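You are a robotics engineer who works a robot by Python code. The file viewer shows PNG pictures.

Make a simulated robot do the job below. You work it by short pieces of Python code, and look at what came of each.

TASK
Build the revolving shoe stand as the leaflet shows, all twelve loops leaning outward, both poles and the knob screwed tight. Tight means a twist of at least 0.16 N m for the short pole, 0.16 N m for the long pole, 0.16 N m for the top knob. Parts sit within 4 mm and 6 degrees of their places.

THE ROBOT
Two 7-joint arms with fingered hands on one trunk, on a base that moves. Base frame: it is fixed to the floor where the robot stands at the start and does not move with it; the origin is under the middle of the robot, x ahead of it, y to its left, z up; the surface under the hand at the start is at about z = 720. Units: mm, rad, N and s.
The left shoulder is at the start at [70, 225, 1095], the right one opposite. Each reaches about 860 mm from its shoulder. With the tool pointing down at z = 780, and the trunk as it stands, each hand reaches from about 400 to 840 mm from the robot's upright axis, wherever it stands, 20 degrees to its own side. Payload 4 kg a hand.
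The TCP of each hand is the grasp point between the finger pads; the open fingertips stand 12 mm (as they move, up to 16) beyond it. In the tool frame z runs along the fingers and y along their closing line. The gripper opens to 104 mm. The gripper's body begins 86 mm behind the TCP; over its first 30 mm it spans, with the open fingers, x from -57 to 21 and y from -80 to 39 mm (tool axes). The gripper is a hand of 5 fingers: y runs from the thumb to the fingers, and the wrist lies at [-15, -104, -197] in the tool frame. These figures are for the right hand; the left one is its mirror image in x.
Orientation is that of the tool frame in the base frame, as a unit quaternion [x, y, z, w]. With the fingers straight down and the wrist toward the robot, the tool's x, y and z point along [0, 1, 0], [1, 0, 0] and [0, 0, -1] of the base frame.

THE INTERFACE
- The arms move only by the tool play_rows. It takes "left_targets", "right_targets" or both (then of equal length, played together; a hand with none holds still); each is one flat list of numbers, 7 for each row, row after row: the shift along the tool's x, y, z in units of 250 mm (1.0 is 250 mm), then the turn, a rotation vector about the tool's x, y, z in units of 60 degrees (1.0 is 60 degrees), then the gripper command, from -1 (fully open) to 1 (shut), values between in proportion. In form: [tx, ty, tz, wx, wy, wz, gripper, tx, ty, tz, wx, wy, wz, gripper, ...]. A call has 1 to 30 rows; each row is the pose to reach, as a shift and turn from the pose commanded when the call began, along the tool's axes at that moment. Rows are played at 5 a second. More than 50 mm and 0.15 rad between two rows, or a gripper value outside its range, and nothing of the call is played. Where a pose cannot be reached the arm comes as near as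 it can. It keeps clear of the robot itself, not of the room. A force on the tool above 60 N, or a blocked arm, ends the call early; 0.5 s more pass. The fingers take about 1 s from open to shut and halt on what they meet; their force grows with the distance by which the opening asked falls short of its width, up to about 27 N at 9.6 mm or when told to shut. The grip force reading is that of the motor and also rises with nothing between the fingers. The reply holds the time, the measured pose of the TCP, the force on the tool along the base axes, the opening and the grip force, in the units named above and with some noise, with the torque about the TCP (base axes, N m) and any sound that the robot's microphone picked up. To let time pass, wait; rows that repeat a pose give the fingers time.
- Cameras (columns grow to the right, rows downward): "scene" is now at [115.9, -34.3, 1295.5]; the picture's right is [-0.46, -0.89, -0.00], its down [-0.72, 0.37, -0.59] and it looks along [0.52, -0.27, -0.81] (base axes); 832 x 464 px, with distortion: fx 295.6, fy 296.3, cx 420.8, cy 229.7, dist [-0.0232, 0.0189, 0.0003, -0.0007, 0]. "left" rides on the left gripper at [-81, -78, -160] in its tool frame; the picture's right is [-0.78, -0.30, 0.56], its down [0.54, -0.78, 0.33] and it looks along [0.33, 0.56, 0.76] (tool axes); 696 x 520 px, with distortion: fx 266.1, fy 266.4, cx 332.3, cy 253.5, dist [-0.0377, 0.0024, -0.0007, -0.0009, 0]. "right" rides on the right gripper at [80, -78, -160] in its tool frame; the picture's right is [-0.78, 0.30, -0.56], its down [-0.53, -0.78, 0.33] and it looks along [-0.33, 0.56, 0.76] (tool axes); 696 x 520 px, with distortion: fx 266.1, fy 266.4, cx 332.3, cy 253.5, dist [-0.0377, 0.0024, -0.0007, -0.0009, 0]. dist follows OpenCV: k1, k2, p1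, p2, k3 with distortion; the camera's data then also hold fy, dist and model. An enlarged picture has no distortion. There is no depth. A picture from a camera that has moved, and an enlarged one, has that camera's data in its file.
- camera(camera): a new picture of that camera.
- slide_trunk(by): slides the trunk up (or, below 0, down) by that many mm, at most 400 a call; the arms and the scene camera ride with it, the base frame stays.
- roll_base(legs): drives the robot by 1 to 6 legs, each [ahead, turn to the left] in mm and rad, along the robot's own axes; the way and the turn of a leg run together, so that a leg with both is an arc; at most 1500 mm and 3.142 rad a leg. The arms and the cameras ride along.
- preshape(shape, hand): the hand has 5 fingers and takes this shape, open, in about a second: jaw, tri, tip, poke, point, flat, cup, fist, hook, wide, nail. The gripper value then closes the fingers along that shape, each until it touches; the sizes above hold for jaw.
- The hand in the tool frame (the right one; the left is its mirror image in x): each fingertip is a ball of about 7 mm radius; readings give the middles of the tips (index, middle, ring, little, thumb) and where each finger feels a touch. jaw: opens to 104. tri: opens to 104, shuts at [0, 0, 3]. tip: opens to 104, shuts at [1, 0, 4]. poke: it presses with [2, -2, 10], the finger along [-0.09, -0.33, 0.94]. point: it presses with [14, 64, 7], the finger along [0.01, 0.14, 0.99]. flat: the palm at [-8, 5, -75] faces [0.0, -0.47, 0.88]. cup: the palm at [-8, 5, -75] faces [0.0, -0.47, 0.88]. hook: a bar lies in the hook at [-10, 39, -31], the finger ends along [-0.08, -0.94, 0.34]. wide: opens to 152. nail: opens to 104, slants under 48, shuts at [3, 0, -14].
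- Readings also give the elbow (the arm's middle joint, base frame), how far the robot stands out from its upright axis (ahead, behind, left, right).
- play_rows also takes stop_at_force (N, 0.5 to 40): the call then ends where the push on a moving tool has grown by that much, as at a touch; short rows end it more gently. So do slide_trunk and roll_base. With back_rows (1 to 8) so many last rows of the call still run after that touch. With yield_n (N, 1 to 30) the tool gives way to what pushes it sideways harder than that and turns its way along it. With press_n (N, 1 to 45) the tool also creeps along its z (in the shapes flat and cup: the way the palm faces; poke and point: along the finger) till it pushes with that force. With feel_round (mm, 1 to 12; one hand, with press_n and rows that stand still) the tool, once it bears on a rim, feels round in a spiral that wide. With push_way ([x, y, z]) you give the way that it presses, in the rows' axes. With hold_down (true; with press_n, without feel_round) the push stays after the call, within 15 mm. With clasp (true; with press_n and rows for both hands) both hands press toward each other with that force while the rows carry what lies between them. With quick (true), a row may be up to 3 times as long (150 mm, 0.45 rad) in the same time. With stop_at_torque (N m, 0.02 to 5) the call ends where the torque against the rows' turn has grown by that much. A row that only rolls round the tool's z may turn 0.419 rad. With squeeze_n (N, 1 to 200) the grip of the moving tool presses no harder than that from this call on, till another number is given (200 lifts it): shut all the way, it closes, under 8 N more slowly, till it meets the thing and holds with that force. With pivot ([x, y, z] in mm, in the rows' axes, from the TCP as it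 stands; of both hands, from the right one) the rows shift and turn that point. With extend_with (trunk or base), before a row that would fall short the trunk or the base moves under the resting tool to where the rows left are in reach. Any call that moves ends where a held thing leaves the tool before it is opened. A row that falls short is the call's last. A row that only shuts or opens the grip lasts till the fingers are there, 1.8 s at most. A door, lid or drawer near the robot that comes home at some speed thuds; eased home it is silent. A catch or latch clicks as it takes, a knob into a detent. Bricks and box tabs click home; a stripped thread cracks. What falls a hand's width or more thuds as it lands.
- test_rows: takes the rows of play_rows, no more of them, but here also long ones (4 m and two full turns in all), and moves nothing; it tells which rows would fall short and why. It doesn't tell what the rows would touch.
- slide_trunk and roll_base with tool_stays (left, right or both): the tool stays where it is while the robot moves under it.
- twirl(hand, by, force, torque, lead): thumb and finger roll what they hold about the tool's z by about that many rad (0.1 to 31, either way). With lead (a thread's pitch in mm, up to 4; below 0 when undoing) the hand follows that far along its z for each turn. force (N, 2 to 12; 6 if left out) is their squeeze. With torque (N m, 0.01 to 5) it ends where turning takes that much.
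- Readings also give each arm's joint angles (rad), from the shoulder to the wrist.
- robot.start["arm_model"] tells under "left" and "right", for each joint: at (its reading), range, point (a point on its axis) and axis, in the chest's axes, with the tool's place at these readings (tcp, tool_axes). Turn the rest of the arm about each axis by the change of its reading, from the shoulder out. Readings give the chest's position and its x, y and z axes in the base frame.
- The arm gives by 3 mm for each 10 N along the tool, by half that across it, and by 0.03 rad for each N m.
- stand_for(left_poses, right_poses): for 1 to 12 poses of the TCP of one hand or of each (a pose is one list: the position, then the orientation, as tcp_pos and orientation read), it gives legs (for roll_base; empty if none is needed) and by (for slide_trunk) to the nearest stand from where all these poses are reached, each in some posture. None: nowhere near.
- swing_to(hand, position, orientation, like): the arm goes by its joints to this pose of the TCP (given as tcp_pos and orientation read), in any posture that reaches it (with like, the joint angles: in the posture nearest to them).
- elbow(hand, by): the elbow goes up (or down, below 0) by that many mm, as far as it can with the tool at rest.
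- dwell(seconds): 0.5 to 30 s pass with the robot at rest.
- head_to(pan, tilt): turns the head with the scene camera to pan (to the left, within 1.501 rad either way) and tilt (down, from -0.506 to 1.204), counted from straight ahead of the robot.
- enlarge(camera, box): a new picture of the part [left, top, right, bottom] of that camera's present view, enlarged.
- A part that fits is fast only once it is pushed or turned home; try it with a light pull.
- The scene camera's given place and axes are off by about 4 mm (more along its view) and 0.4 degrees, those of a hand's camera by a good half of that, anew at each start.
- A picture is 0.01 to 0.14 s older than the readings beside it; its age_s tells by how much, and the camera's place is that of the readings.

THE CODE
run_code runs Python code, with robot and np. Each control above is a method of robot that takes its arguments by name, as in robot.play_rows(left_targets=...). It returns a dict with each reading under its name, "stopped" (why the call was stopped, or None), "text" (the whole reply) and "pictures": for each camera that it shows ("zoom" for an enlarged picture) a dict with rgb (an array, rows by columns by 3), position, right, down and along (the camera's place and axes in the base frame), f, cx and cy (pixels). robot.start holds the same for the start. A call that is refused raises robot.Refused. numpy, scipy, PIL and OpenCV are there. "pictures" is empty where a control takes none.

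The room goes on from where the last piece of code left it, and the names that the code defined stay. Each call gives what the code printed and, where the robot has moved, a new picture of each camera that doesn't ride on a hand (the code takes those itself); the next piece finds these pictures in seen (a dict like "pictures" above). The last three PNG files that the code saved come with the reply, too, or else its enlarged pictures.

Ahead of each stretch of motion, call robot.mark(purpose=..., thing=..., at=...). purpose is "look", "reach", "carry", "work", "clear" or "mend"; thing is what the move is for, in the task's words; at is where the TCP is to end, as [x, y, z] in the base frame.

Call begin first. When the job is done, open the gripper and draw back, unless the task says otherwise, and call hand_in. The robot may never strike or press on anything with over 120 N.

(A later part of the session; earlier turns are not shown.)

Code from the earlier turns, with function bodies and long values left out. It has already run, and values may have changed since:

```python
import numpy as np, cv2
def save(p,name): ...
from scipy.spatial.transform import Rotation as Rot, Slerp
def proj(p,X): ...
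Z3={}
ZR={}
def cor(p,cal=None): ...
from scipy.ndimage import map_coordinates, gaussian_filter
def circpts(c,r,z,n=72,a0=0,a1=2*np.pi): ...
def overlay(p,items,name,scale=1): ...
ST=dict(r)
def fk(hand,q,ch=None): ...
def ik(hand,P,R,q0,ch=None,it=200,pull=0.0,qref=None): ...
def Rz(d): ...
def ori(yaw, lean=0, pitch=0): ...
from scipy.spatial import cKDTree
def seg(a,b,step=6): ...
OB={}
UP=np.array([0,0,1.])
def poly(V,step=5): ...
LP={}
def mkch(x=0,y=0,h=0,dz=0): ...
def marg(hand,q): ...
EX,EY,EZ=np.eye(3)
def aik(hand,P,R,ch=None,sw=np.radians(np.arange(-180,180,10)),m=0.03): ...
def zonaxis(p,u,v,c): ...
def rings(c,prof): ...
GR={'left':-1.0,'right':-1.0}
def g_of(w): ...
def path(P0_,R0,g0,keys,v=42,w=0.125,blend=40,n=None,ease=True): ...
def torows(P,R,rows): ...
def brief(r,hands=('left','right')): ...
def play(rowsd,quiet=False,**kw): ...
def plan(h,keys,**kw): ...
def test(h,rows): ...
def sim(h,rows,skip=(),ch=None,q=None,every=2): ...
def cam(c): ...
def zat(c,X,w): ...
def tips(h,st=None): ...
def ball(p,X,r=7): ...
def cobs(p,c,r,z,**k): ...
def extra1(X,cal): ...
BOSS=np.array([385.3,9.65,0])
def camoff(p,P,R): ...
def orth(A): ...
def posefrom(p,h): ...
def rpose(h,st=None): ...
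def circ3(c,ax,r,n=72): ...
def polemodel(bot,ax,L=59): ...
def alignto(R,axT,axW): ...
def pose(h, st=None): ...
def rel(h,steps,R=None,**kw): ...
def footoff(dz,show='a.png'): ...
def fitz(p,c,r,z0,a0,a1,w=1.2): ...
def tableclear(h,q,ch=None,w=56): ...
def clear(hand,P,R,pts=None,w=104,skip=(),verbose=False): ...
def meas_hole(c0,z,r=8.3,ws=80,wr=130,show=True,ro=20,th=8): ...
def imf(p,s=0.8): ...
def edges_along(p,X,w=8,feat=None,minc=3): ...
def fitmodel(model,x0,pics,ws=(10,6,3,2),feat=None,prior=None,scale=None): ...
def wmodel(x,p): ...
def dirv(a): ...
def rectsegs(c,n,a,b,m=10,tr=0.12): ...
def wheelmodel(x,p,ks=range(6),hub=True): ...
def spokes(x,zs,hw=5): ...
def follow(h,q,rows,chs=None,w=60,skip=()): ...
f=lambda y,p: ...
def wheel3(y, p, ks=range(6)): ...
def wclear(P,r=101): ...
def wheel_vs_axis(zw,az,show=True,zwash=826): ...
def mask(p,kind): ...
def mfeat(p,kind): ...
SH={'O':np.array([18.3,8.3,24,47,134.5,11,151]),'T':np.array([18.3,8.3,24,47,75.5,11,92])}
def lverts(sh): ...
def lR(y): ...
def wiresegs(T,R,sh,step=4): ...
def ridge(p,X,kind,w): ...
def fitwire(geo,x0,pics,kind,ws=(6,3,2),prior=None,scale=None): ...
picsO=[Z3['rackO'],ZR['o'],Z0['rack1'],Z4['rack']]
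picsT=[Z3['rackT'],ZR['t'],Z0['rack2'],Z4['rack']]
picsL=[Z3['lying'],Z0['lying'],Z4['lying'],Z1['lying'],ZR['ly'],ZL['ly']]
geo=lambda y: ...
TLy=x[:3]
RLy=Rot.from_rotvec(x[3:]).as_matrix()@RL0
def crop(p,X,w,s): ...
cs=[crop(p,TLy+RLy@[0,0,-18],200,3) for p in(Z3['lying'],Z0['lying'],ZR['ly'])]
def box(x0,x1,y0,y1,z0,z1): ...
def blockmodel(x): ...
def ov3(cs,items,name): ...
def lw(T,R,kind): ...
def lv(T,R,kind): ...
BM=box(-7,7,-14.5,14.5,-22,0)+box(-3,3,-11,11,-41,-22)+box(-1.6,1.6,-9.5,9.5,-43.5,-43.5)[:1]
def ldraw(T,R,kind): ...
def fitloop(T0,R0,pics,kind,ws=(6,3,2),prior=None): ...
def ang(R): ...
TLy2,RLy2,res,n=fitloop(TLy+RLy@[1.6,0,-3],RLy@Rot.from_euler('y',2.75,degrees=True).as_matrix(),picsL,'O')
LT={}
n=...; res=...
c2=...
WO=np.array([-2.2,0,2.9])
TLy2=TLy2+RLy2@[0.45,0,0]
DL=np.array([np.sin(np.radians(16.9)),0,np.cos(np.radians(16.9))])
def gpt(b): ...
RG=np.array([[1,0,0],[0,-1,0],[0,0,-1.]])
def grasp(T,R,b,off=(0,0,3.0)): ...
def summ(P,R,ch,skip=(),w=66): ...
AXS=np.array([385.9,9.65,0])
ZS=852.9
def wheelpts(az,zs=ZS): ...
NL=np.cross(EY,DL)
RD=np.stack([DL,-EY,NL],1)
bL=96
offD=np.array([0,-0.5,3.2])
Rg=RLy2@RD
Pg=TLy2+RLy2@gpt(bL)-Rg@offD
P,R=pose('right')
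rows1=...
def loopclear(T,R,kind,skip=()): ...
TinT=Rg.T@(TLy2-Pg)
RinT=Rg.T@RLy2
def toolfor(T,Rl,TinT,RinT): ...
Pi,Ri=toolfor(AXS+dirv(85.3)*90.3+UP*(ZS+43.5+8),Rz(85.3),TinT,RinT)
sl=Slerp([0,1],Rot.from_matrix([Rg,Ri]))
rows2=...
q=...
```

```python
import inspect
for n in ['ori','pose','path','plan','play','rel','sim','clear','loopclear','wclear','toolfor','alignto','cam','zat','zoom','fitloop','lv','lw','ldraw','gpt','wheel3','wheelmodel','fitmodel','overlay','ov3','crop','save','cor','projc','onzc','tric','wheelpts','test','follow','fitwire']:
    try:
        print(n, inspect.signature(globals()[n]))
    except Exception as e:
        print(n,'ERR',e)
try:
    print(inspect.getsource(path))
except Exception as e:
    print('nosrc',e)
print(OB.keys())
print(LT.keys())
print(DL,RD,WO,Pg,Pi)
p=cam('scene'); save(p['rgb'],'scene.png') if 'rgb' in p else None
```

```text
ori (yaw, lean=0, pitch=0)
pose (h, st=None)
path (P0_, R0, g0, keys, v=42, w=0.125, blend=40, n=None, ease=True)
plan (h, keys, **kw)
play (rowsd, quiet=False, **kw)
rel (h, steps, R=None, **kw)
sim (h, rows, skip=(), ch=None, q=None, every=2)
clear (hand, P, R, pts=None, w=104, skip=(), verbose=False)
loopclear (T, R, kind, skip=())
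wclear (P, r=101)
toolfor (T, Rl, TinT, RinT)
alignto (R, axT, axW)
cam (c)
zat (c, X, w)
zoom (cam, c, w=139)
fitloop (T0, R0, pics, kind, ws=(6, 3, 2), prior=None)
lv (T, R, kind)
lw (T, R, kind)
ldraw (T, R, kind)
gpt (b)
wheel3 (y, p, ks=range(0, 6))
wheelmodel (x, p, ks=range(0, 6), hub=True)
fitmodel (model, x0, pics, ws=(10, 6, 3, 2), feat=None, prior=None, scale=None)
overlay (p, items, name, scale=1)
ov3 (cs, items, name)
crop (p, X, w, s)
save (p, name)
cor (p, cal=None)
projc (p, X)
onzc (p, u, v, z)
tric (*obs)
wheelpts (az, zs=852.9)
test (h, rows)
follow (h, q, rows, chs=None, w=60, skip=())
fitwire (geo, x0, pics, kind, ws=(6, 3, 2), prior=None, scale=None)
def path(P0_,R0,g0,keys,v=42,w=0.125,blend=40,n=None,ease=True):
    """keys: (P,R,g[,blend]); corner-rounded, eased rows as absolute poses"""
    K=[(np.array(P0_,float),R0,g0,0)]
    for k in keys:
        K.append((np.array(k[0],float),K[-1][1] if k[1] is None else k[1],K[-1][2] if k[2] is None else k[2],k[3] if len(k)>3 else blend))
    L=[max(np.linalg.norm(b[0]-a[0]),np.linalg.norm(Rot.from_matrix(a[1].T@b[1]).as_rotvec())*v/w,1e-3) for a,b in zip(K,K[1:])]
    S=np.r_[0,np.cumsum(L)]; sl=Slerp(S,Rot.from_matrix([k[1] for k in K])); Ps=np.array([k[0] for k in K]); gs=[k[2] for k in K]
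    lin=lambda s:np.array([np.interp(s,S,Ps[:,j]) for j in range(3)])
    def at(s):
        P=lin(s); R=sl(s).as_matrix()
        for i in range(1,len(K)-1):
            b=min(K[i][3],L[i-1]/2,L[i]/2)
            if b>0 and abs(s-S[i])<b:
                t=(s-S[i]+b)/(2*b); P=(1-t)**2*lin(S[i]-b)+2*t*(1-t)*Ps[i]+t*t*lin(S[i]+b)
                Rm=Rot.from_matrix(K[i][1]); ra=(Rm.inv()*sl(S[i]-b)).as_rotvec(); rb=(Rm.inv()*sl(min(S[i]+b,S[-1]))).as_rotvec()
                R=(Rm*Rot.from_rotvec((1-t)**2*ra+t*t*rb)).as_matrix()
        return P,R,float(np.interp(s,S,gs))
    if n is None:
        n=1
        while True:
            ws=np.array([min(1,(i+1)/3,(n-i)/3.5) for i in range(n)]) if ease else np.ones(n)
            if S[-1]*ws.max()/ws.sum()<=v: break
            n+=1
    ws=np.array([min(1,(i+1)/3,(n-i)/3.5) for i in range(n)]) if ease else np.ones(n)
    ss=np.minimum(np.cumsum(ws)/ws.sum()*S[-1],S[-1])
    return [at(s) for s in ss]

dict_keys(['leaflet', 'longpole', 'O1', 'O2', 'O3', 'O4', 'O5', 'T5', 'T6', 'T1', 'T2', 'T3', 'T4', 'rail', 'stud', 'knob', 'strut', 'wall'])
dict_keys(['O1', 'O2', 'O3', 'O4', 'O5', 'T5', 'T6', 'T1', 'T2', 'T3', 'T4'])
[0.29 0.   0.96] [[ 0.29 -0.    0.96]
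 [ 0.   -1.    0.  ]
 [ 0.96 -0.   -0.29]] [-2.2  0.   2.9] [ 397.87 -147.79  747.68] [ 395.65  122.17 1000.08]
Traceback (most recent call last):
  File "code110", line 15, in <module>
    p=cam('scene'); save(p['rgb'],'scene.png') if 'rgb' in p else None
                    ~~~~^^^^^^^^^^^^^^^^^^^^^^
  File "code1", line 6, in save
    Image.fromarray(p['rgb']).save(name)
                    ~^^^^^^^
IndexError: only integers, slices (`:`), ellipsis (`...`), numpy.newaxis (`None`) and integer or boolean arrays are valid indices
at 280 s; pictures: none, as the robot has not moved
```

```python
print(SH); print(len(rows1),len(rows2))
print(TLy2,RLy2); print(TinT,RinT)
p=cam('scene'); save(p,'scene.png')
```

```text
{'O': array([ 16.9,   6.1,  24. ,  47.8, 135.5,  11.2, 152. ]), 'T': array([16.9,  6. , 24. , 47.6, 78.1, 11.1, 94.7])}
17 20
[ 383.81 -245.11  748.22] [[ 0.04 -0.99  0.13]
 [ 0.22  0.14  0.97]
 [-0.97 -0.01  0.22]]
[-98.14  -0.5    6.15] [[ 0.29  0.    0.96]
 [-0.   -1.   -0.  ]
 [ 0.96  0.   -0.29]]
at 280 s; pictures: scene.png
```

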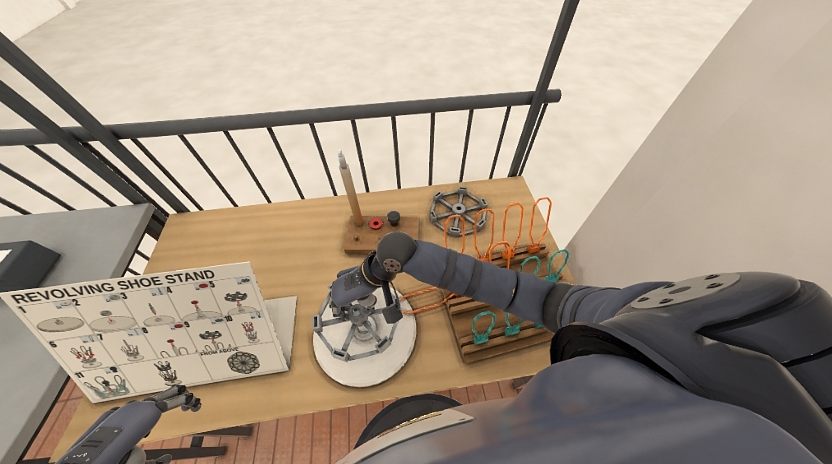

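```python
print(ST['right_shape'],ST['right_width'],GR)
for r in rows1: print(r[0].round(),r[1][:,2].round(2),r[1][:,1].round(2),round(r[2],2))
print()
for r in rows2: print(r[0].round(),r[1][:,2].round(2),r[1][:,1].round(2),round(r[2],2))
print(Rg,Ri)
print(lv(TLy2,RLy2,'O').round())
z=zat('scene',np.array([395,-180,745]),130); overlay(z,ldraw(TLy2,RLy2,'O'),'a.png')
z=zat('right',np.array([386,10,850]),400); save(cam('right'),'b.png'); save(cam('left'),'c.png')
```

```text
tri 25.4 {'left': -0.07692307692307687, 'right': 1}
[390.  10. 863.] [-0.02  0.01 -1.  ] [0.26 0.97 0.  ] -0.15
[390.  10. 887.] [-0.02  0.01 -1.  ] [0.26 0.97 0.  ] -0.15
[390.   1. 901.] [-0.02  0.01 -1.  ] [0.33 0.94 0.  ] -0.16
[390. -13. 901.] [-0.02  0.01 -1.  ] [0.45 0.9  0.  ] -0.18
[390. -27. 901.] [-0.01  0.01 -1.  ] [0.55 0.83 0.  ] -0.2
[390. -42. 901.] [-0.01  0.01 -1.  ] [ 0.65  0.76 -0.  ] -0.22
[390. -56. 901.] [-0.01  0.01 -1.  ] [ 0.74  0.67 -0.  ] -0.24
[390. -70. 900.] [-0.01  0.01 -1.  ] [ 0.82  0.57 -0.  ] -0.26
[390. -84. 900.] [-0.  0. -1.] [ 0.88  0.47 -0.  ] -0.27
[390. -99. 900.] [-0.  0. -1.] [ 0.94  0.35 -0.  ] -0.29
[ 391. -113.  893.] [ 0.   -0.01 -1.  ] [ 0.97  0.23 -0.  ] -0.31
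[ 393. -127.  875.] [ 0.   -0.03 -1.  ] [0.99 0.11 0.  ] -0.32
[ 395. -141.  854.] [ 0.   -0.05 -1.  ] [ 1.   -0.01  0.  ] -0.33
[ 397. -152.  832.] [ 0.   -0.06 -1.  ] [ 0.99 -0.11  0.01] -0.35
[ 398. -152.  804.] [-0.   -0.07 -1.  ] [ 0.99 -0.14  0.01] -0.35
[ 398. -149.  784.] [-0.   -0.07 -1.  ] [ 0.99 -0.14  0.01] -0.35
[ 398. -148.  774.] [-0.   -0.07 -1.  ] [ 0.99 -0.14  0.01] -0.35

[ 398. -148.  757.] [-0.   -0.07 -1.  ] [ 0.99 -0.14  0.01] 1.0
[ 398. -148.  777.] [-0.   -0.07 -1.  ] [ 0.99 -0.14  0.01] 1.0
[ 398. -159.  802.] [-0.   -0.07 -1.  ] [ 0.99 -0.14  0.01] 1.0
[ 397. -169.  829.] [ 0.   -0.06 -1.  ] [ 0.99 -0.14  0.01] 1.0
[ 396. -170.  858.] [ 0.   -0.03 -1.  ] [ 0.99 -0.14  0.01] 1.0
[ 394. -169.  887.] [ 0.01  0.01 -1.  ] [ 0.99 -0.14  0.01] 1.0
[ 394. -163.  913.] [ 0.01  0.06 -1.  ] [ 0.99 -0.13  0.  ] 1.0
[ 393. -148.  935.] [ 0.02  0.13 -0.99] [ 0.99 -0.13  0.  ] 1.0
[ 394. -126.  954.] [ 0.03  0.23 -0.97] [ 0.99 -0.13  0.  ] 1.0
[ 394. -104.  973.] [ 0.04  0.33 -0.94] [ 0.99 -0.12 -0.  ] 1.0
[395. -81. 989.] [ 0.05  0.42 -0.9 ] [ 0.99 -0.12 -0.  ] 1.0
[ 395.  -56. 1002.] [ 0.06  0.52 -0.85] [ 0.99 -0.11 -0.  ] 1.0
[ 395.  -29. 1010.] [ 0.06  0.61 -0.79] [ 0.99 -0.11 -0.01] 1.0
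[ 395.   -1. 1014.] [ 0.07  0.7  -0.71] [ 0.99 -0.1  -0.01] 1.0
[ 395.   28. 1016.] [ 0.07  0.78 -0.63] [ 1.   -0.1  -0.01] 1.0
[ 395.   57. 1018.] [ 0.08  0.84 -0.53] [ 1.   -0.09 -0.  ] 1.0
[ 396.   86. 1020.] [ 0.08  0.9  -0.43] [ 1.   -0.09 -0.  ] 1.0
[ 396.  110. 1019.] [ 0.08  0.94 -0.34] [ 1.   -0.08 -0.  ] 1.0
[ 396.  119. 1008.] [ 0.08  0.95 -0.3 ] [ 1.   -0.08 -0.  ] 1.0
[ 396.  122. 1000.] [ 0.08  0.95 -0.29] [ 1.   -0.08  0.  ] 1.0
[[ 0.14  0.99 -0.  ]
 [ 0.99 -0.14 -0.07]
 [-0.07  0.01 -1.  ]] [[ 0.02  1.    0.08]
 [ 0.29 -0.08  0.95]
 [ 0.96 -0.   -0.29]]
[[ 378. -242.  751.]
 [ 367. -192.  748.]
 [ 379. -106.  742.]
 [ 394.  -91.  741.]
 [ 416.  -94.  741.]
 [ 427. -112.  742.]
 [ 414. -199.  748.]
 [ 390. -244.  751.]]
at 280 s; pictures: a.png, b.png, c.png
```

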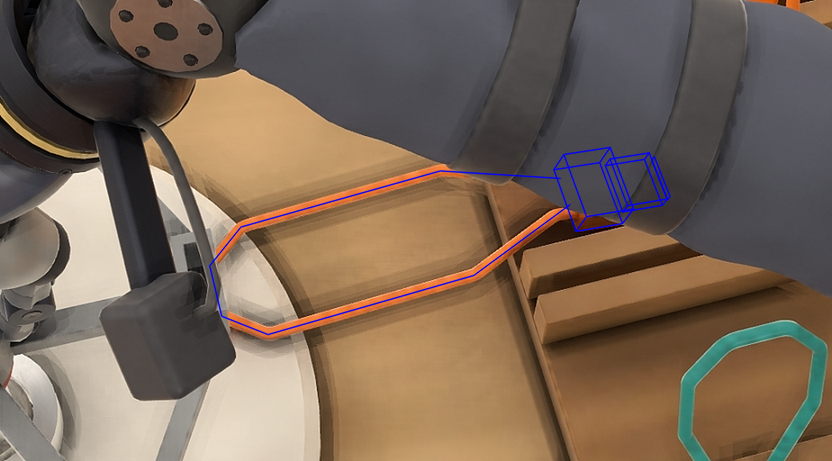

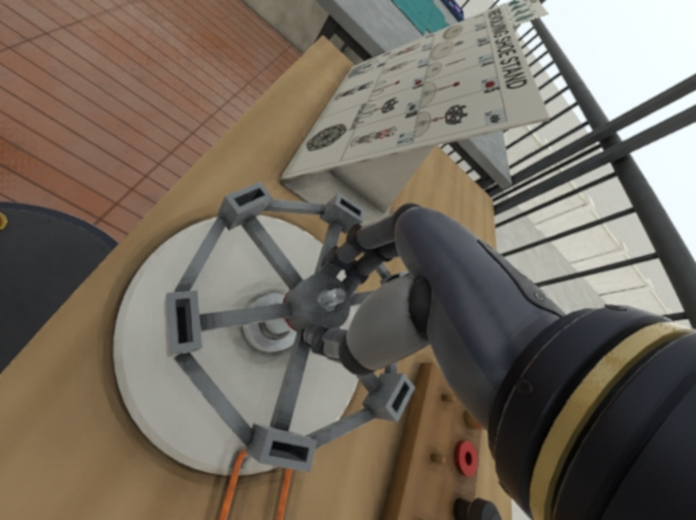

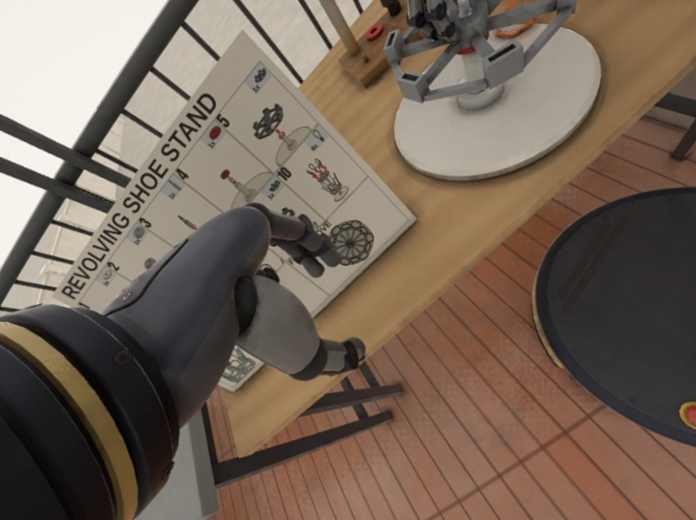

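```python
robot.mark(purpose='clear',thing='lower wheel',at=[390,10,900])
r=rel('right',[((0,0,0),g_of(60))])
P,R=pose('right')
rowsA=path(P,R,GR['right'],[(P+UP*50,R,g_of(60),22),(np.array([390,-110,900.]),ori(15),g_of(66),40),(Pg-Rg[:,2]*75,Rg,g_of(70),25),(Pg-Rg[:,2]*32,Rg,g_of(70))])
q=sim('right',rowsA)
```

```text
! right joints allow a turn about the tool's z of: [1.571, -3.142]
right t 282.2 [389.03   8.96 850.08] yaw 75.1 z [-0.023, 0.009, -1.0] F [0.3, 0.0, -0.1] T [0.01, 0.0, 0.02] w 60.2 f 0.0 
    q [0.323, 0.387, -0.829, 1.873, 0.784, -1.194, -0.414] elb [183.4, -333.0, 996.8] chest [0.6, 0.4, 1289.0]
    right_mean force [0.54, 0.25, 0.28]
    right joints allow a turn about the tool's z of [1.571, -3.142]
0 [389.   9. 863.] e0 [ 0.33  0.39 -0.82  1.9   0.79 -1.23 -0.39] [ 189. -334. 1000.] [(11, 'stud', 'thumb'), (80, 'T2', 'upper')]
2 [389.  -1. 900.] e0 [ 0.34  0.41 -0.78  2.02  0.75 -1.31 -0.26] [ 191. -341. 1003.] [(29, 'stud', 'finger'), (82, 'T2', 'upper')]
4 [389. -28. 900.] e0 [ 0.24  0.45 -0.72  2.12  0.59 -1.31 -0.06] [ 161. -353.  998.] [(23, 'stud', 'finger'), (92, 'T3', 'upper')]
6 [390. -54. 900.] e0 [ 0.14  0.46 -0.66  2.19  0.42 -1.33  0.13] [ 133. -358.  993.] [(34, 'stud', 'thumb'), (104, 'T3', 'upper')]
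8 [390. -81. 900.] e0 [ 0.05  0.45 -0.6   2.25  0.25 -1.37  0.3 ] [ 106. -357.  989.] [(38, 'stud', 'thumb'), (119, 'T2', 'fore')]
10 [ 390. -107.  896.] e0 [-0.03  0.42 -0.56  2.28  0.08 -1.42  0.45] [  83. -349.  983.] [(44, 'stud', 'thumb'), (113, 'O1', 'finger')]
12 [ 394. -127.  859.] e0 [-0.11  0.36 -0.55  2.19 -0.15 -1.38  0.61] [  57. -330.  976.] [(34, 'stud', 'thumb'), (80, 'O1', 'finger')]
14 [ 398. -143.  813.] e0 [-0.16  0.29 -0.54  2.05 -0.33 -1.32  0.76] [  41. -309.  971.] [(36, 'stud', 'thumb'), (53, 'O1', 'finger')]
16 [ 398. -146.  780.] e0 [-0.17  0.29 -0.54  1.95 -0.35 -1.22  0.8 ] [  37. -309.  972.] [(31, 'stud', 'thumb'), (49, 'O1', 'finger')]
at 282 s; pictures: scene
```

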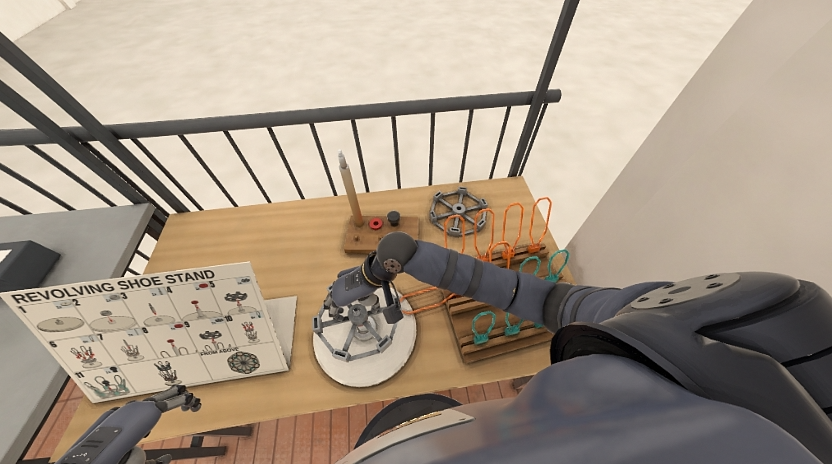

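```python
robot.mark(purpose='reach',thing='lying orange loop',at=[float(x) for x in Pg])
r=play({'right':rowsA})
pr=cam('right'); ps=cam('scene')
zr=zat('right',np.array([398,-160,745]),330)
overlay(zr,ldraw(TLy2,RLy2,'O')+[ball(zr,t) for t in tips('right')],'a.png')
zs=zat('scene',np.array([386,10,850]),140); save(zs,'b.png'); save(pr,'c.png')
```

```text
! right joints allow a turn about the tool's z of: [0.873, -4.712]
right t 286.1 [ 399.67 -145.98  779.98] yaw -8.1 z [-0.002, -0.064, -0.998] F [-0.5, 0.2, 0.1] T [0.01, 0.0, -0.03] w 68.8 f 0.0 
    q [-0.171, 0.278, -0.525, 1.948, -0.347, -1.215, 0.787] elb [35.2, -305.4, 969.0] chest [0.5, 0.4, 1289.0]
    right joints allow a turn about the tool's z of [0.873, -4.712]
at 286 s; pictures: scene, a.png, b.png, c.png
```

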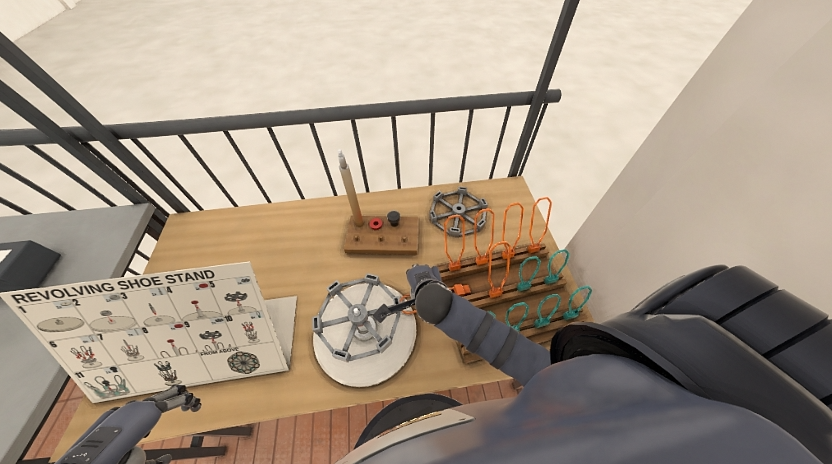

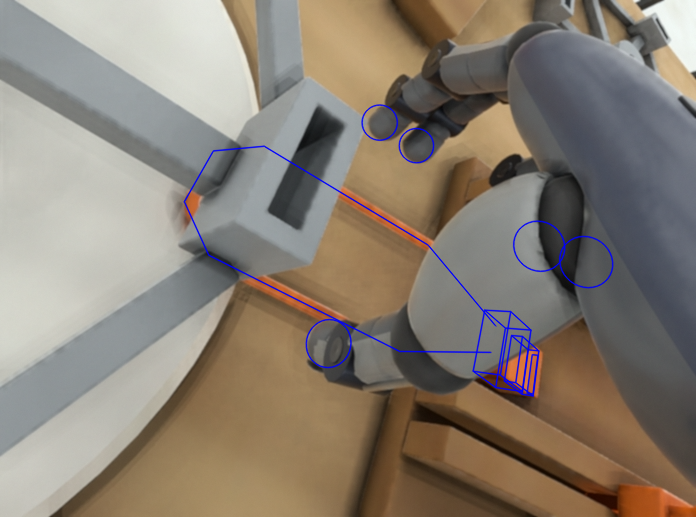

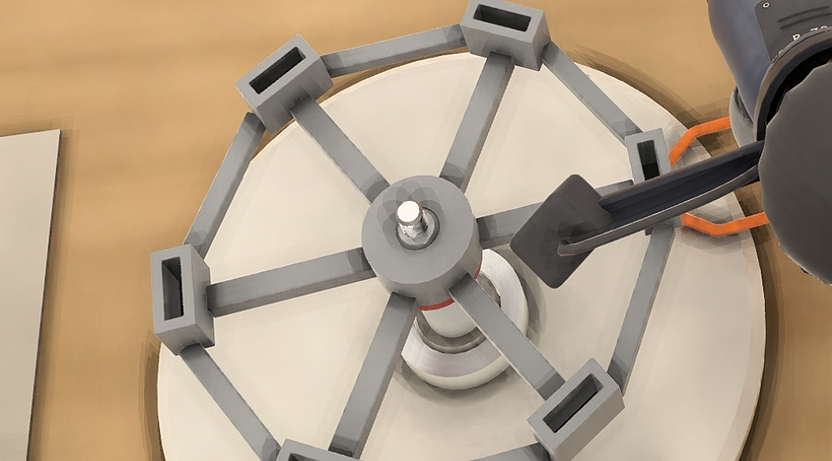

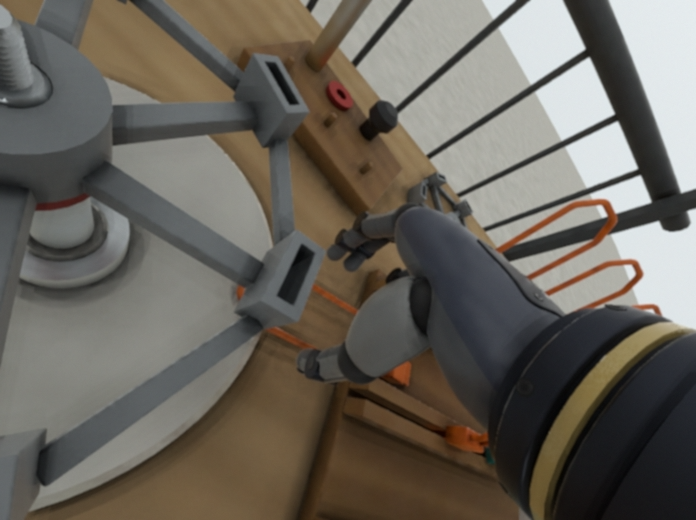

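```python
zs=zat('scene',np.array([386,10,850]),150)
y0=np.r_[AXS[0],AXS[1],851.5,25.3,0,0]
y,res,fr=fitmodel(lambda y,p:wheel3(y,p),y0,[zs],ws=(8,5,3,2),scale=[1,1,1,1,.01,.01])
print(y,res,fr); yW=y.copy()
overlay(zs,wheel3(y,zs),'a.png')
pr=cam('right')
y2,res,fr=fitmodel(lambda y,p:wheel3(y,p,ks=[3,4,5]),y,[pr],ws=(6,4,3,2),scale=[1,1,1,1,.01,.01])
print(y2,res,fr)
overlay(pr,wheel3(y2,pr)+ldraw(TLy2,RLy2,'O'),'b.png',2)
print(pose('right'))
print(tips('right'))
```

```text
[385.83   9.43 851.59  24.31  -0.    -0.  ] 0.29667383213531723 0.8600917431192661
[385.57   8.08 852.01  24.08  -0.     0.01] 0.26751856592523193 0.8872549019607843
(array([ 399.67, -145.98,  779.98]), array([[ 0.14,  0.99, -0.  ],
       [ 0.99, -0.14, -0.06],
       [-0.06,  0.01, -1.  ]]))
[[ 441.77 -142.91  774.9 ]
 [ 439.7  -161.55  776.49]
 [ 389.36 -165.81  836.27]
 [ 387.2  -176.32  844.26]
 [ 357.3  -140.09  777.18]]
at 286 s; pictures: a.png, b.png
```

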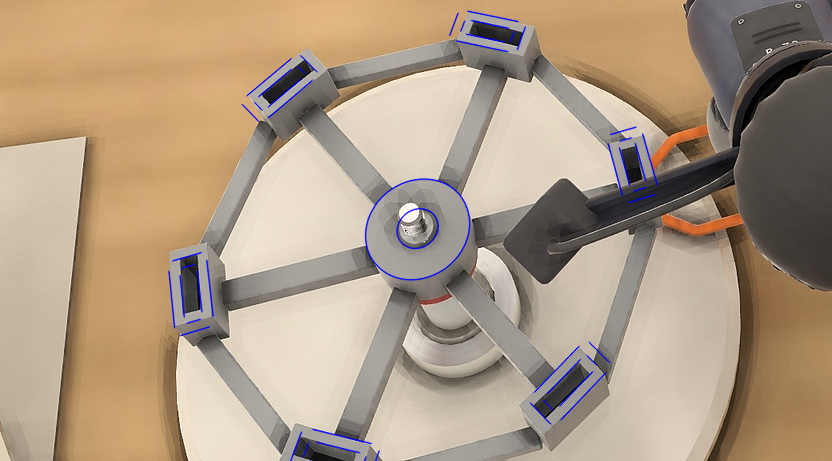

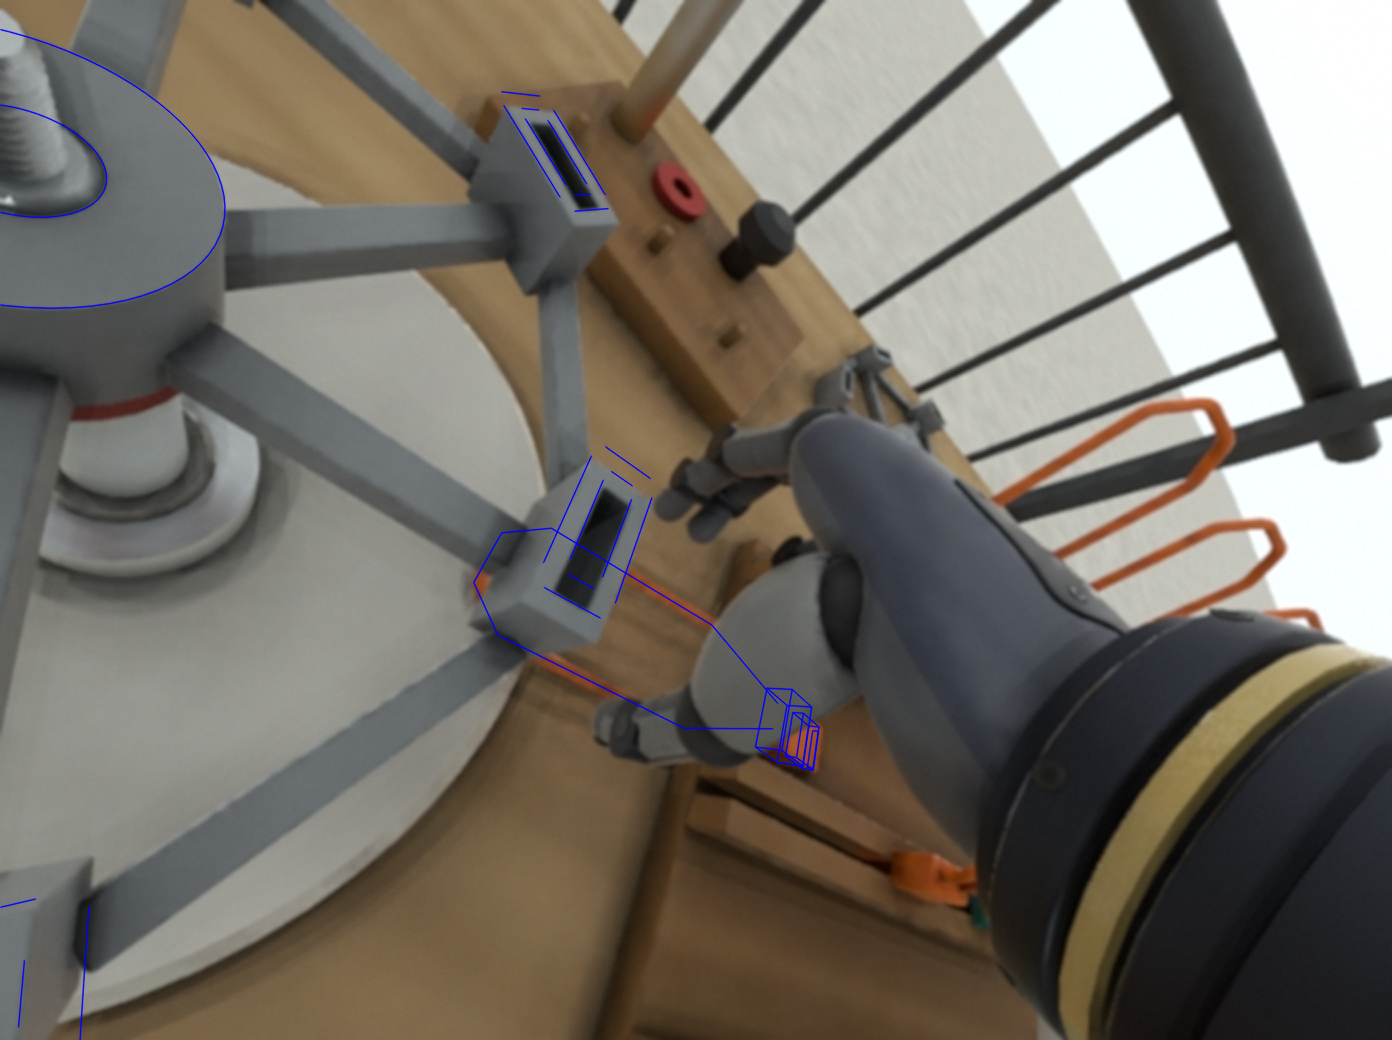

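```python
def escore(p,segs):
    q=cor(p); im=imf(p); g=im.mean(2); gy,gx=np.gradient(g); H,W=g.shape; tot=[]
    for X in segs:
        uv=proj(q,X); t=np.gradient(uv,axis=0); t/=np.linalg.norm(t,axis=1)[:,None]+1e-9
        ok=(uv[:,0]>1)&(uv[:,0]<W-2)&(uv[:,1]>1)&(uv[:,1]<H-2)&((X-q['position'])@q['along']>20)
        if ok.any():
            a=map_coordinates(gx,[uv[ok,1],uv[ok,0]],order=1)*-t[ok,1]+map_coordinates(gy,[uv[ok,1],uv[ok,0]],order=1)*t[ok,0]
            tot.append(np.sqrt(np.abs(a)).mean())
    return np.sum(tot)
def fitwheel(y0,p,ks=range(6),span=4,prior=None,ws=(3,2,1.5)):
    A=np.arange(-span,span+.01,0.25); sc=[escore(p,wheel3(y0+np.r_[0,0,0,a,0,0],p,ks)) for a in A]
    y=y0+np.r_[0,0,0,A[np.argmax(sc)],0,0]
    return fitmodel(lambda y,p:wheel3(y,p,ks),y,[p],ws=ws,scale=[1,1,1,1,.01,.01],prior=prior)
y,res,fr=fitwheel(yW,zs); print(y,res,fr); yW=y.copy(); overlay(zs,wheel3(y,zs),'a.png')
y2,res,fr=fitwheel(np.r_[y2[:3],y[3],y2[4:]],pr,ks=[3,4,5]); print(y2,res,fr)
print(y[4:]*57.3,y2[4:]*57.3)
overlay(pr,wheel3(y2,pr)+ldraw(TLy2,RLy2,'O'),'b.png',2)
```

```text
[386.02   9.49 851.21  21.73  -0.     0.  ] 0.24305052301496552 0.994413407821229
[385.5    8.05 852.11  21.52  -0.     0.01] 0.24147716916498208 0.9914893617021276
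[-0.06  0.05] [-0.08  0.34]
at 286 s; pictures: a.png, b.png
```

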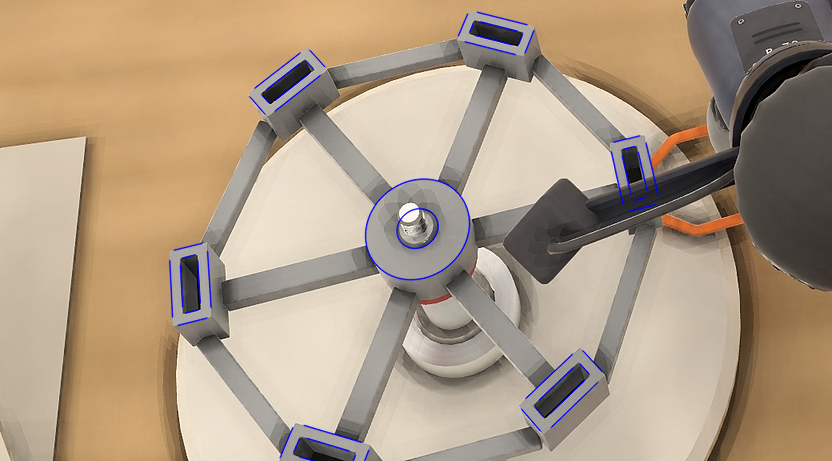

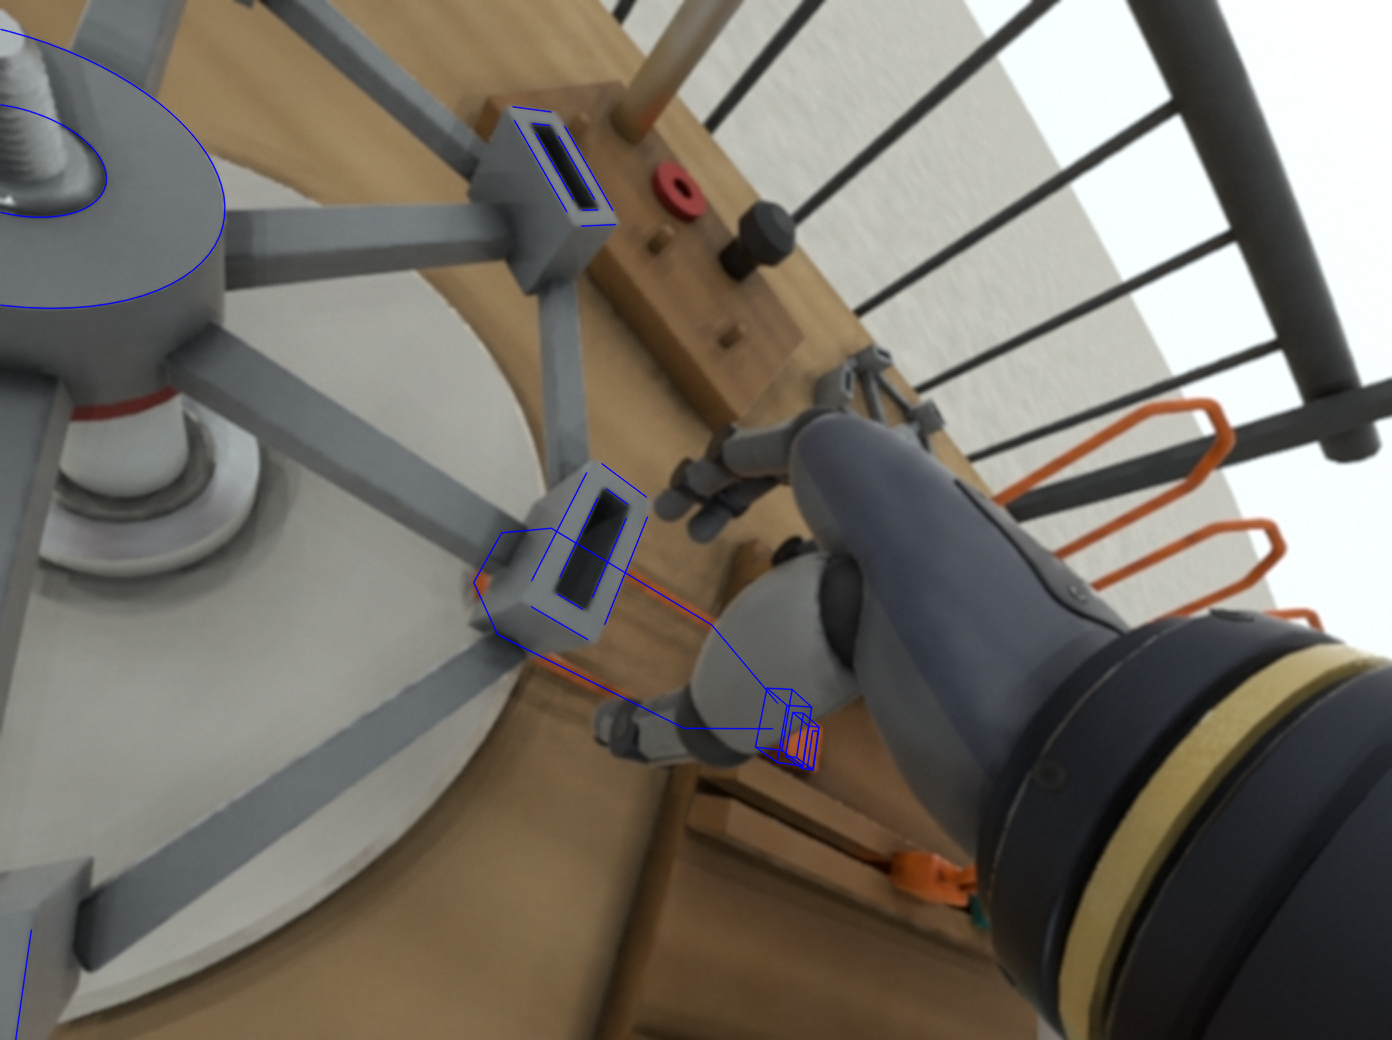

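```python
for i in range(6):
    r=robot.camera(camera='right'); print(posefrom(r['pictures']['right'],'right')[0], [k for k in r if k!='pictures'][:12] if i==0 else '', r.get('clock'))
print(rpose('right')[0], fk('right',ST['right_joint angles'])[0])
```

```text
[ 398.94 -146.54  779.54] ['stopped', 'text', 'taken'] None
[ 398.94 -146.54  779.54]  None
[ 398.94 -146.54  779.54]  None
[ 398.94 -146.54  779.54]  None
[ 398.94 -146.54  779.54]  None
[ 398.94 -146.54  779.54]  None
[ 399.4 -145.6  779.7] [ 401.12 -145.62  781.  ]
at 286 s; pictures: none, as the robot has not moved
```

```python
OB['stud']=wheelpts(21.7)
P,R=pose('right'); d=Pg-(P*0.6+0.4*rowsA[-1][0]); print(d)
r=rel('right',[(d*0.35,g_of(70)),(d*0.8,g_of(70)),(d,g_of(68))],stop_at_force=6)
if not r['stopped']:
    pr=cam('right'); zr=zat('right',np.array([398,-150,745]),200)
    overlay(zr,ldraw(TLy2,RLy2,'O')+[ball(zr,t) for t in tips('right')],'a.png')
    print(tips('right'))
    r=rel('right',[((0,0,0),1)],squeeze_n=18)
    zr=zat('right',np.array([398,-150,745]),200)
    overlay(zr,ldraw(TLy2,RLy2,'O')+[ball(zr,t) for t in tips('right')],'b.png')
    print(tips('right'),ST['right_fingertips'])
```

```text
[ -1.09  -1.97 -32.15]
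  ! right joints allow a turn about the tool's z of: [0.873, -4.538]
right t 287.9 [ 396.94 -147.47  748.48] yaw -8.1 z [-0.002, -0.063, -0.998] F [-0.7, -0.3, -0.1] T [-0.03, 0.03, -0.02] w 67.6 f 0.0 
    q [-0.185, 0.271, -0.527, 1.854, -0.377, -1.119, 0.827] elb [32.7, -300.9, 970.8] chest [0.5, 0.4, 1289.0]
    right joints allow a turn about the tool's z of [0.873, -4.538]
[[ 439.15 -144.95  744.35]
 [ 436.65 -162.42  745.75]
 [ 386.63 -167.33  804.76]
 [ 384.47 -177.85  812.74]
 [ 355.43 -141.22  745.55]]
  ! right joints allow a turn about the tool's z of: [0.873, -4.538]
right t 289.4 [ 396.97 -147.54  748.1 ] yaw -8.1 z [-0.002, -0.063, -0.998] F [-0.6, -0.4, -0.3] T [-0.01, 0.01, -0.02] w 30.9 f 18.1 
    q [-0.185, 0.271, -0.527, 1.852, -0.377, -1.119, 0.827] elb [31.4, -304.0, 973.1] chest [0.6, 0.4, 1289.0]
    right_mean force [-0.49, -0.03, 0.01]
    right joints allow a turn about the tool's z of [0.873, -4.538]
[[ 414.68 -142.47  745.05]
 [ 414.01 -158.39  747.86]
 [ 387.   -167.65  809.21]
 [ 383.98 -177.86  815.47]
 [ 389.98 -143.99  750.  ]] [[7.7, 16.8, 2.7], [-8.3, 18.4, 0.9], [-25.1, -6.6, -59.7], [-36.0, -8.1, -65.3], [2.4, -7.4, -2.1]]
at 289 s; pictures: scene, a.png, b.png
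```

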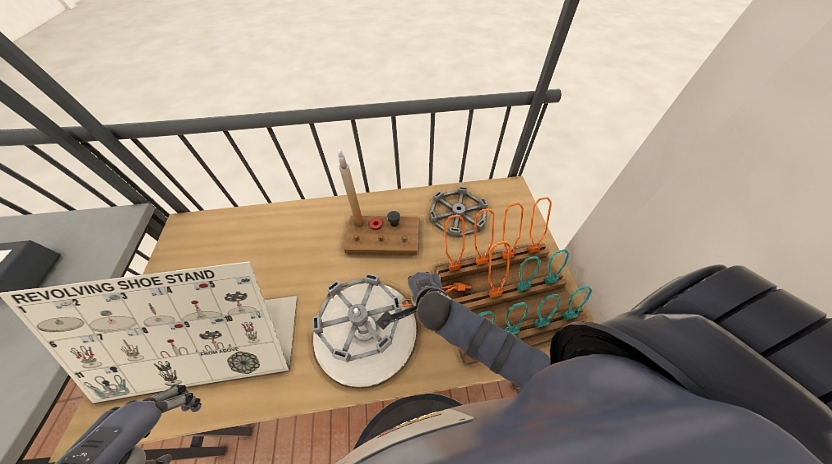

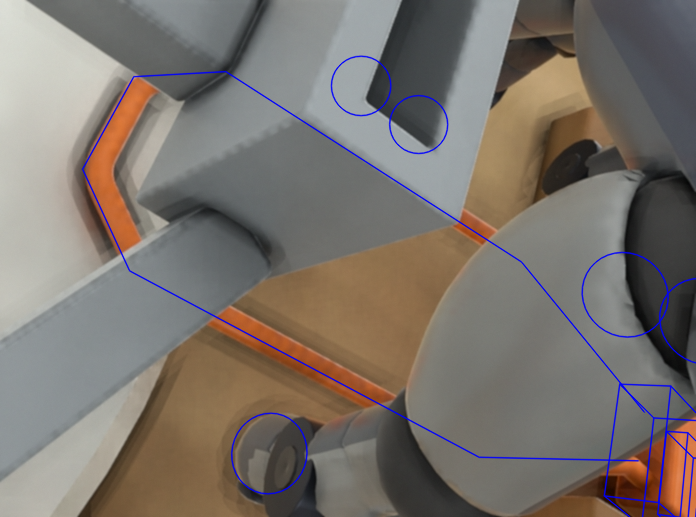

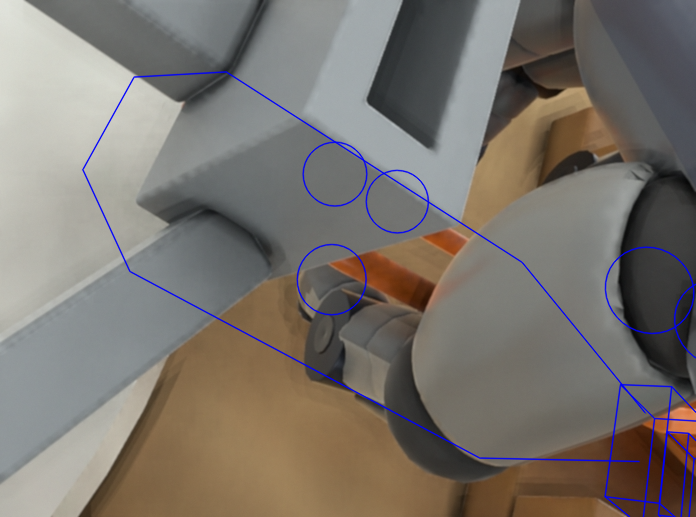

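```python
print(r['text'])
zs=zat('scene',np.array([398,-190,750]),110); save(zs,'a.png')
zr=zat('right',np.array([398,-190,750]),380); save(zr,'b.png')
zl=zat('left',np.array([398,-170,750]),140); save(zl,'c.png')
```

```text
clock: 289.4
left_tcp_pos: [287.3, 337.0, 901.3]
left_orientation: [0.855, 0.519, -0.002, 0.002]
left_contact_force: [0.7, 0.2, 0.5]
left_mean force: [0.02, -0.12, -0.1]
left_wrist_torque: [0.0, 0.03, 0.05]
left_width: 56.1
left_finger_force: 0.1
left_shape: tri
left_fingertips: [[-9.0, 34.2, 4.2], [9.0, 35.0, 3.7], [24.3, -7.1, -55.8], [37.1, -8.7, -60.7], [-0.1, -36.1, 3.3]]
left_joint angles: [1.176, 1.752, -2.07, 2.328, -2.765, 0.335, -2.384]
left_elbow: [20.5, 551.0, 1296.6]
right_tcp_pos: [396.9, -146.8, 747.9]
right_orientation: [0.755, 0.655, -0.021, 0.024]
right_contact_force: [-0.6, -0.4, -0.3]
right_mean force: [-0.49, -0.03, 0.01]
right_wrist_torque: [-0.01, 0.01, -0.02]
right_width: 30.9
right_finger_force: 18.1
right_shape: tri
right_fingertips: [[7.7, 16.8, 2.7], [-8.3, 18.4, 0.9], [-25.1, -6.6, -59.7], [-36.0, -8.1, -65.3], [2.4, -7.4, -2.1]]
right_joint angles: [-0.185, 0.271, -0.527, 1.852, -0.377, -1.119, 0.827]
right_elbow: [31.4, -304.0, 973.1]
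right joints allow a turn about the tool's z of: [0.873, -4.538]
trunk travel left (down, up): [-784.0, 156.0]
robot x, y, heading: [4.0, -0.5, 0.015]
stands out: [453.0, 270.0, 623.0, 374.0]
chest position: [0.6, 0.4, 1289.0]
chest axes: [[0.9999, 0.0122, -0.0001], [-0.0122, 0.9999, -0.0001], [0.0001, 0.0001, 1.0]]
head pan, tilt: [-0.421, 0.949]
at 289 s; pictures: a.png, b.png, c.png
```

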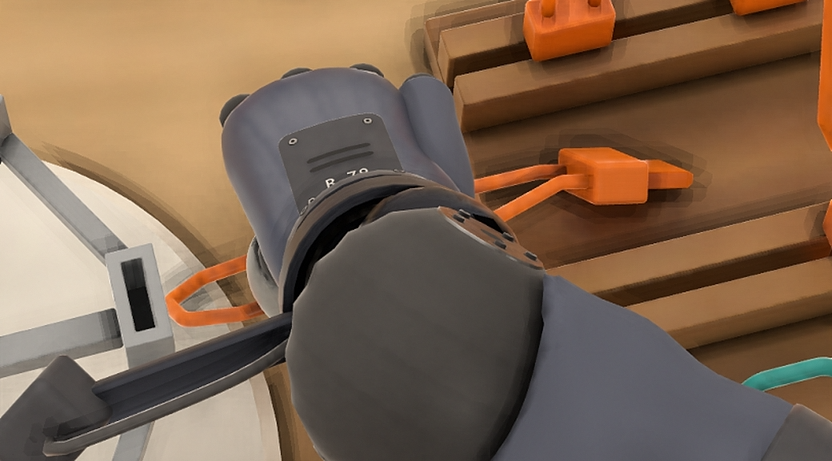

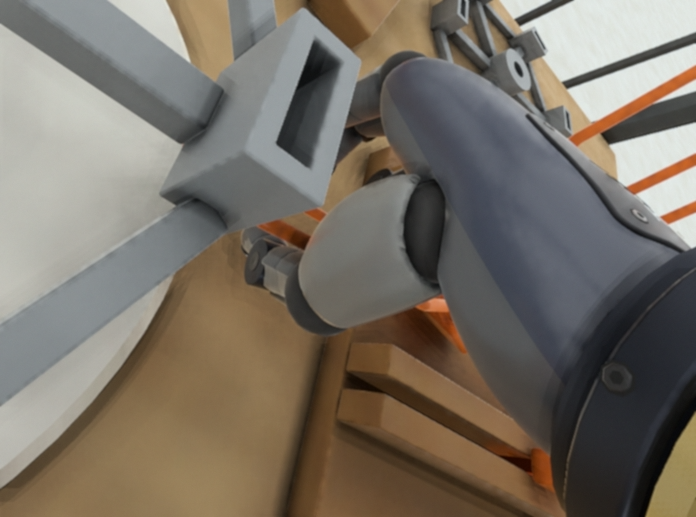

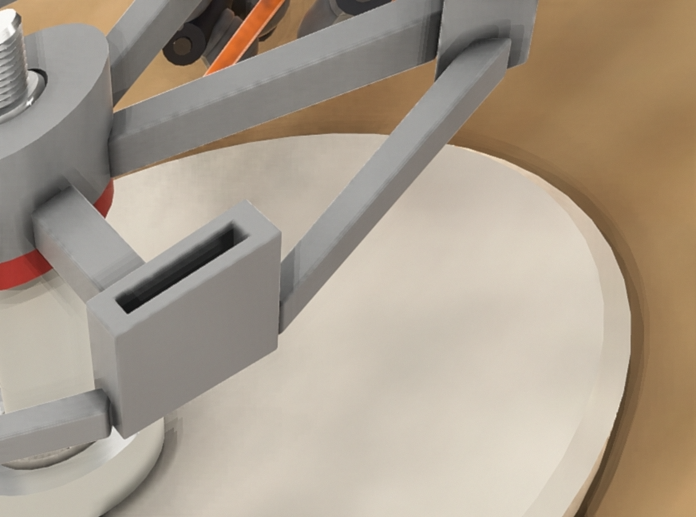

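```python
ax=RLy2@DL; G0=TLy2+RLy2@gpt(96)
best=[]
zs2=zat('scene',np.array([398,-190,750]),110); zl2=zat('left',np.array([398,-150,770]),200)
for ang in (-70,-55,-40,40,55,70):
    Rr=Rot.from_rotvec(ax*np.radians(ang)).as_matrix(); R0=Rr@RLy2
    for side in (1,-1):
        piv=G0+RLy2[:,1]*24*side
        if (Rr@(G0-piv))[2]<0: continue
        T0=piv+Rr@(TLy2-piv)
        T0=T0+np.array([-15*np.sign(piv[0]-G0[0]),0,0])
        try:
            T,R,res,n=fitloop(T0,R0,[zs2,zl2,zr],'O',ws=(14,8,4,2))
            best.append((n,res,ang,T,R)); print(ang,side,n,round(res,2),T,R[:,1],R@DL)
        except Exception as e: print(ang,side,'err',e)
best.sort(key=lambda b:-b[0]); _,_,_,T,R=best[0]
overlay(zs2,ldraw(T,R,'O'),'a.png'); overlay(zl2,ldraw(T,R,'O'),'b.png'); overlay(zr,ldraw(T,R,'O'),'c.png')
```

```text
-70 1 29 0.47 [ 368.36 -244.94  826.8 ] [ 0.06 -0.15 -0.99] [ 0.11  0.98 -0.14]
-55 1 22 0.37 [ 324.28 -173.52  949.13] [-0.27 -0.79 -0.55] [ 0.31  0.47 -0.82]
-40 1 39 0.21 [ 396.58 -153.11  763.4 ] [-0.26  0.9  -0.36] [-0.29  0.29  0.91]
40 -1 43 0.1 [ 388.57 -248.71  764.56] [-0.65 -0.07  0.75] [0.   1.   0.09]
55 -1 48 0.49 [ 436.7  -147.7   674.64] [-0.31 -0.94  0.14] [-0.43  0.27  0.86]
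70 -1 err zero-size array to reduction operation minimum which has no identity
at 289 s; pictures: a.png, b.png, c.png
```

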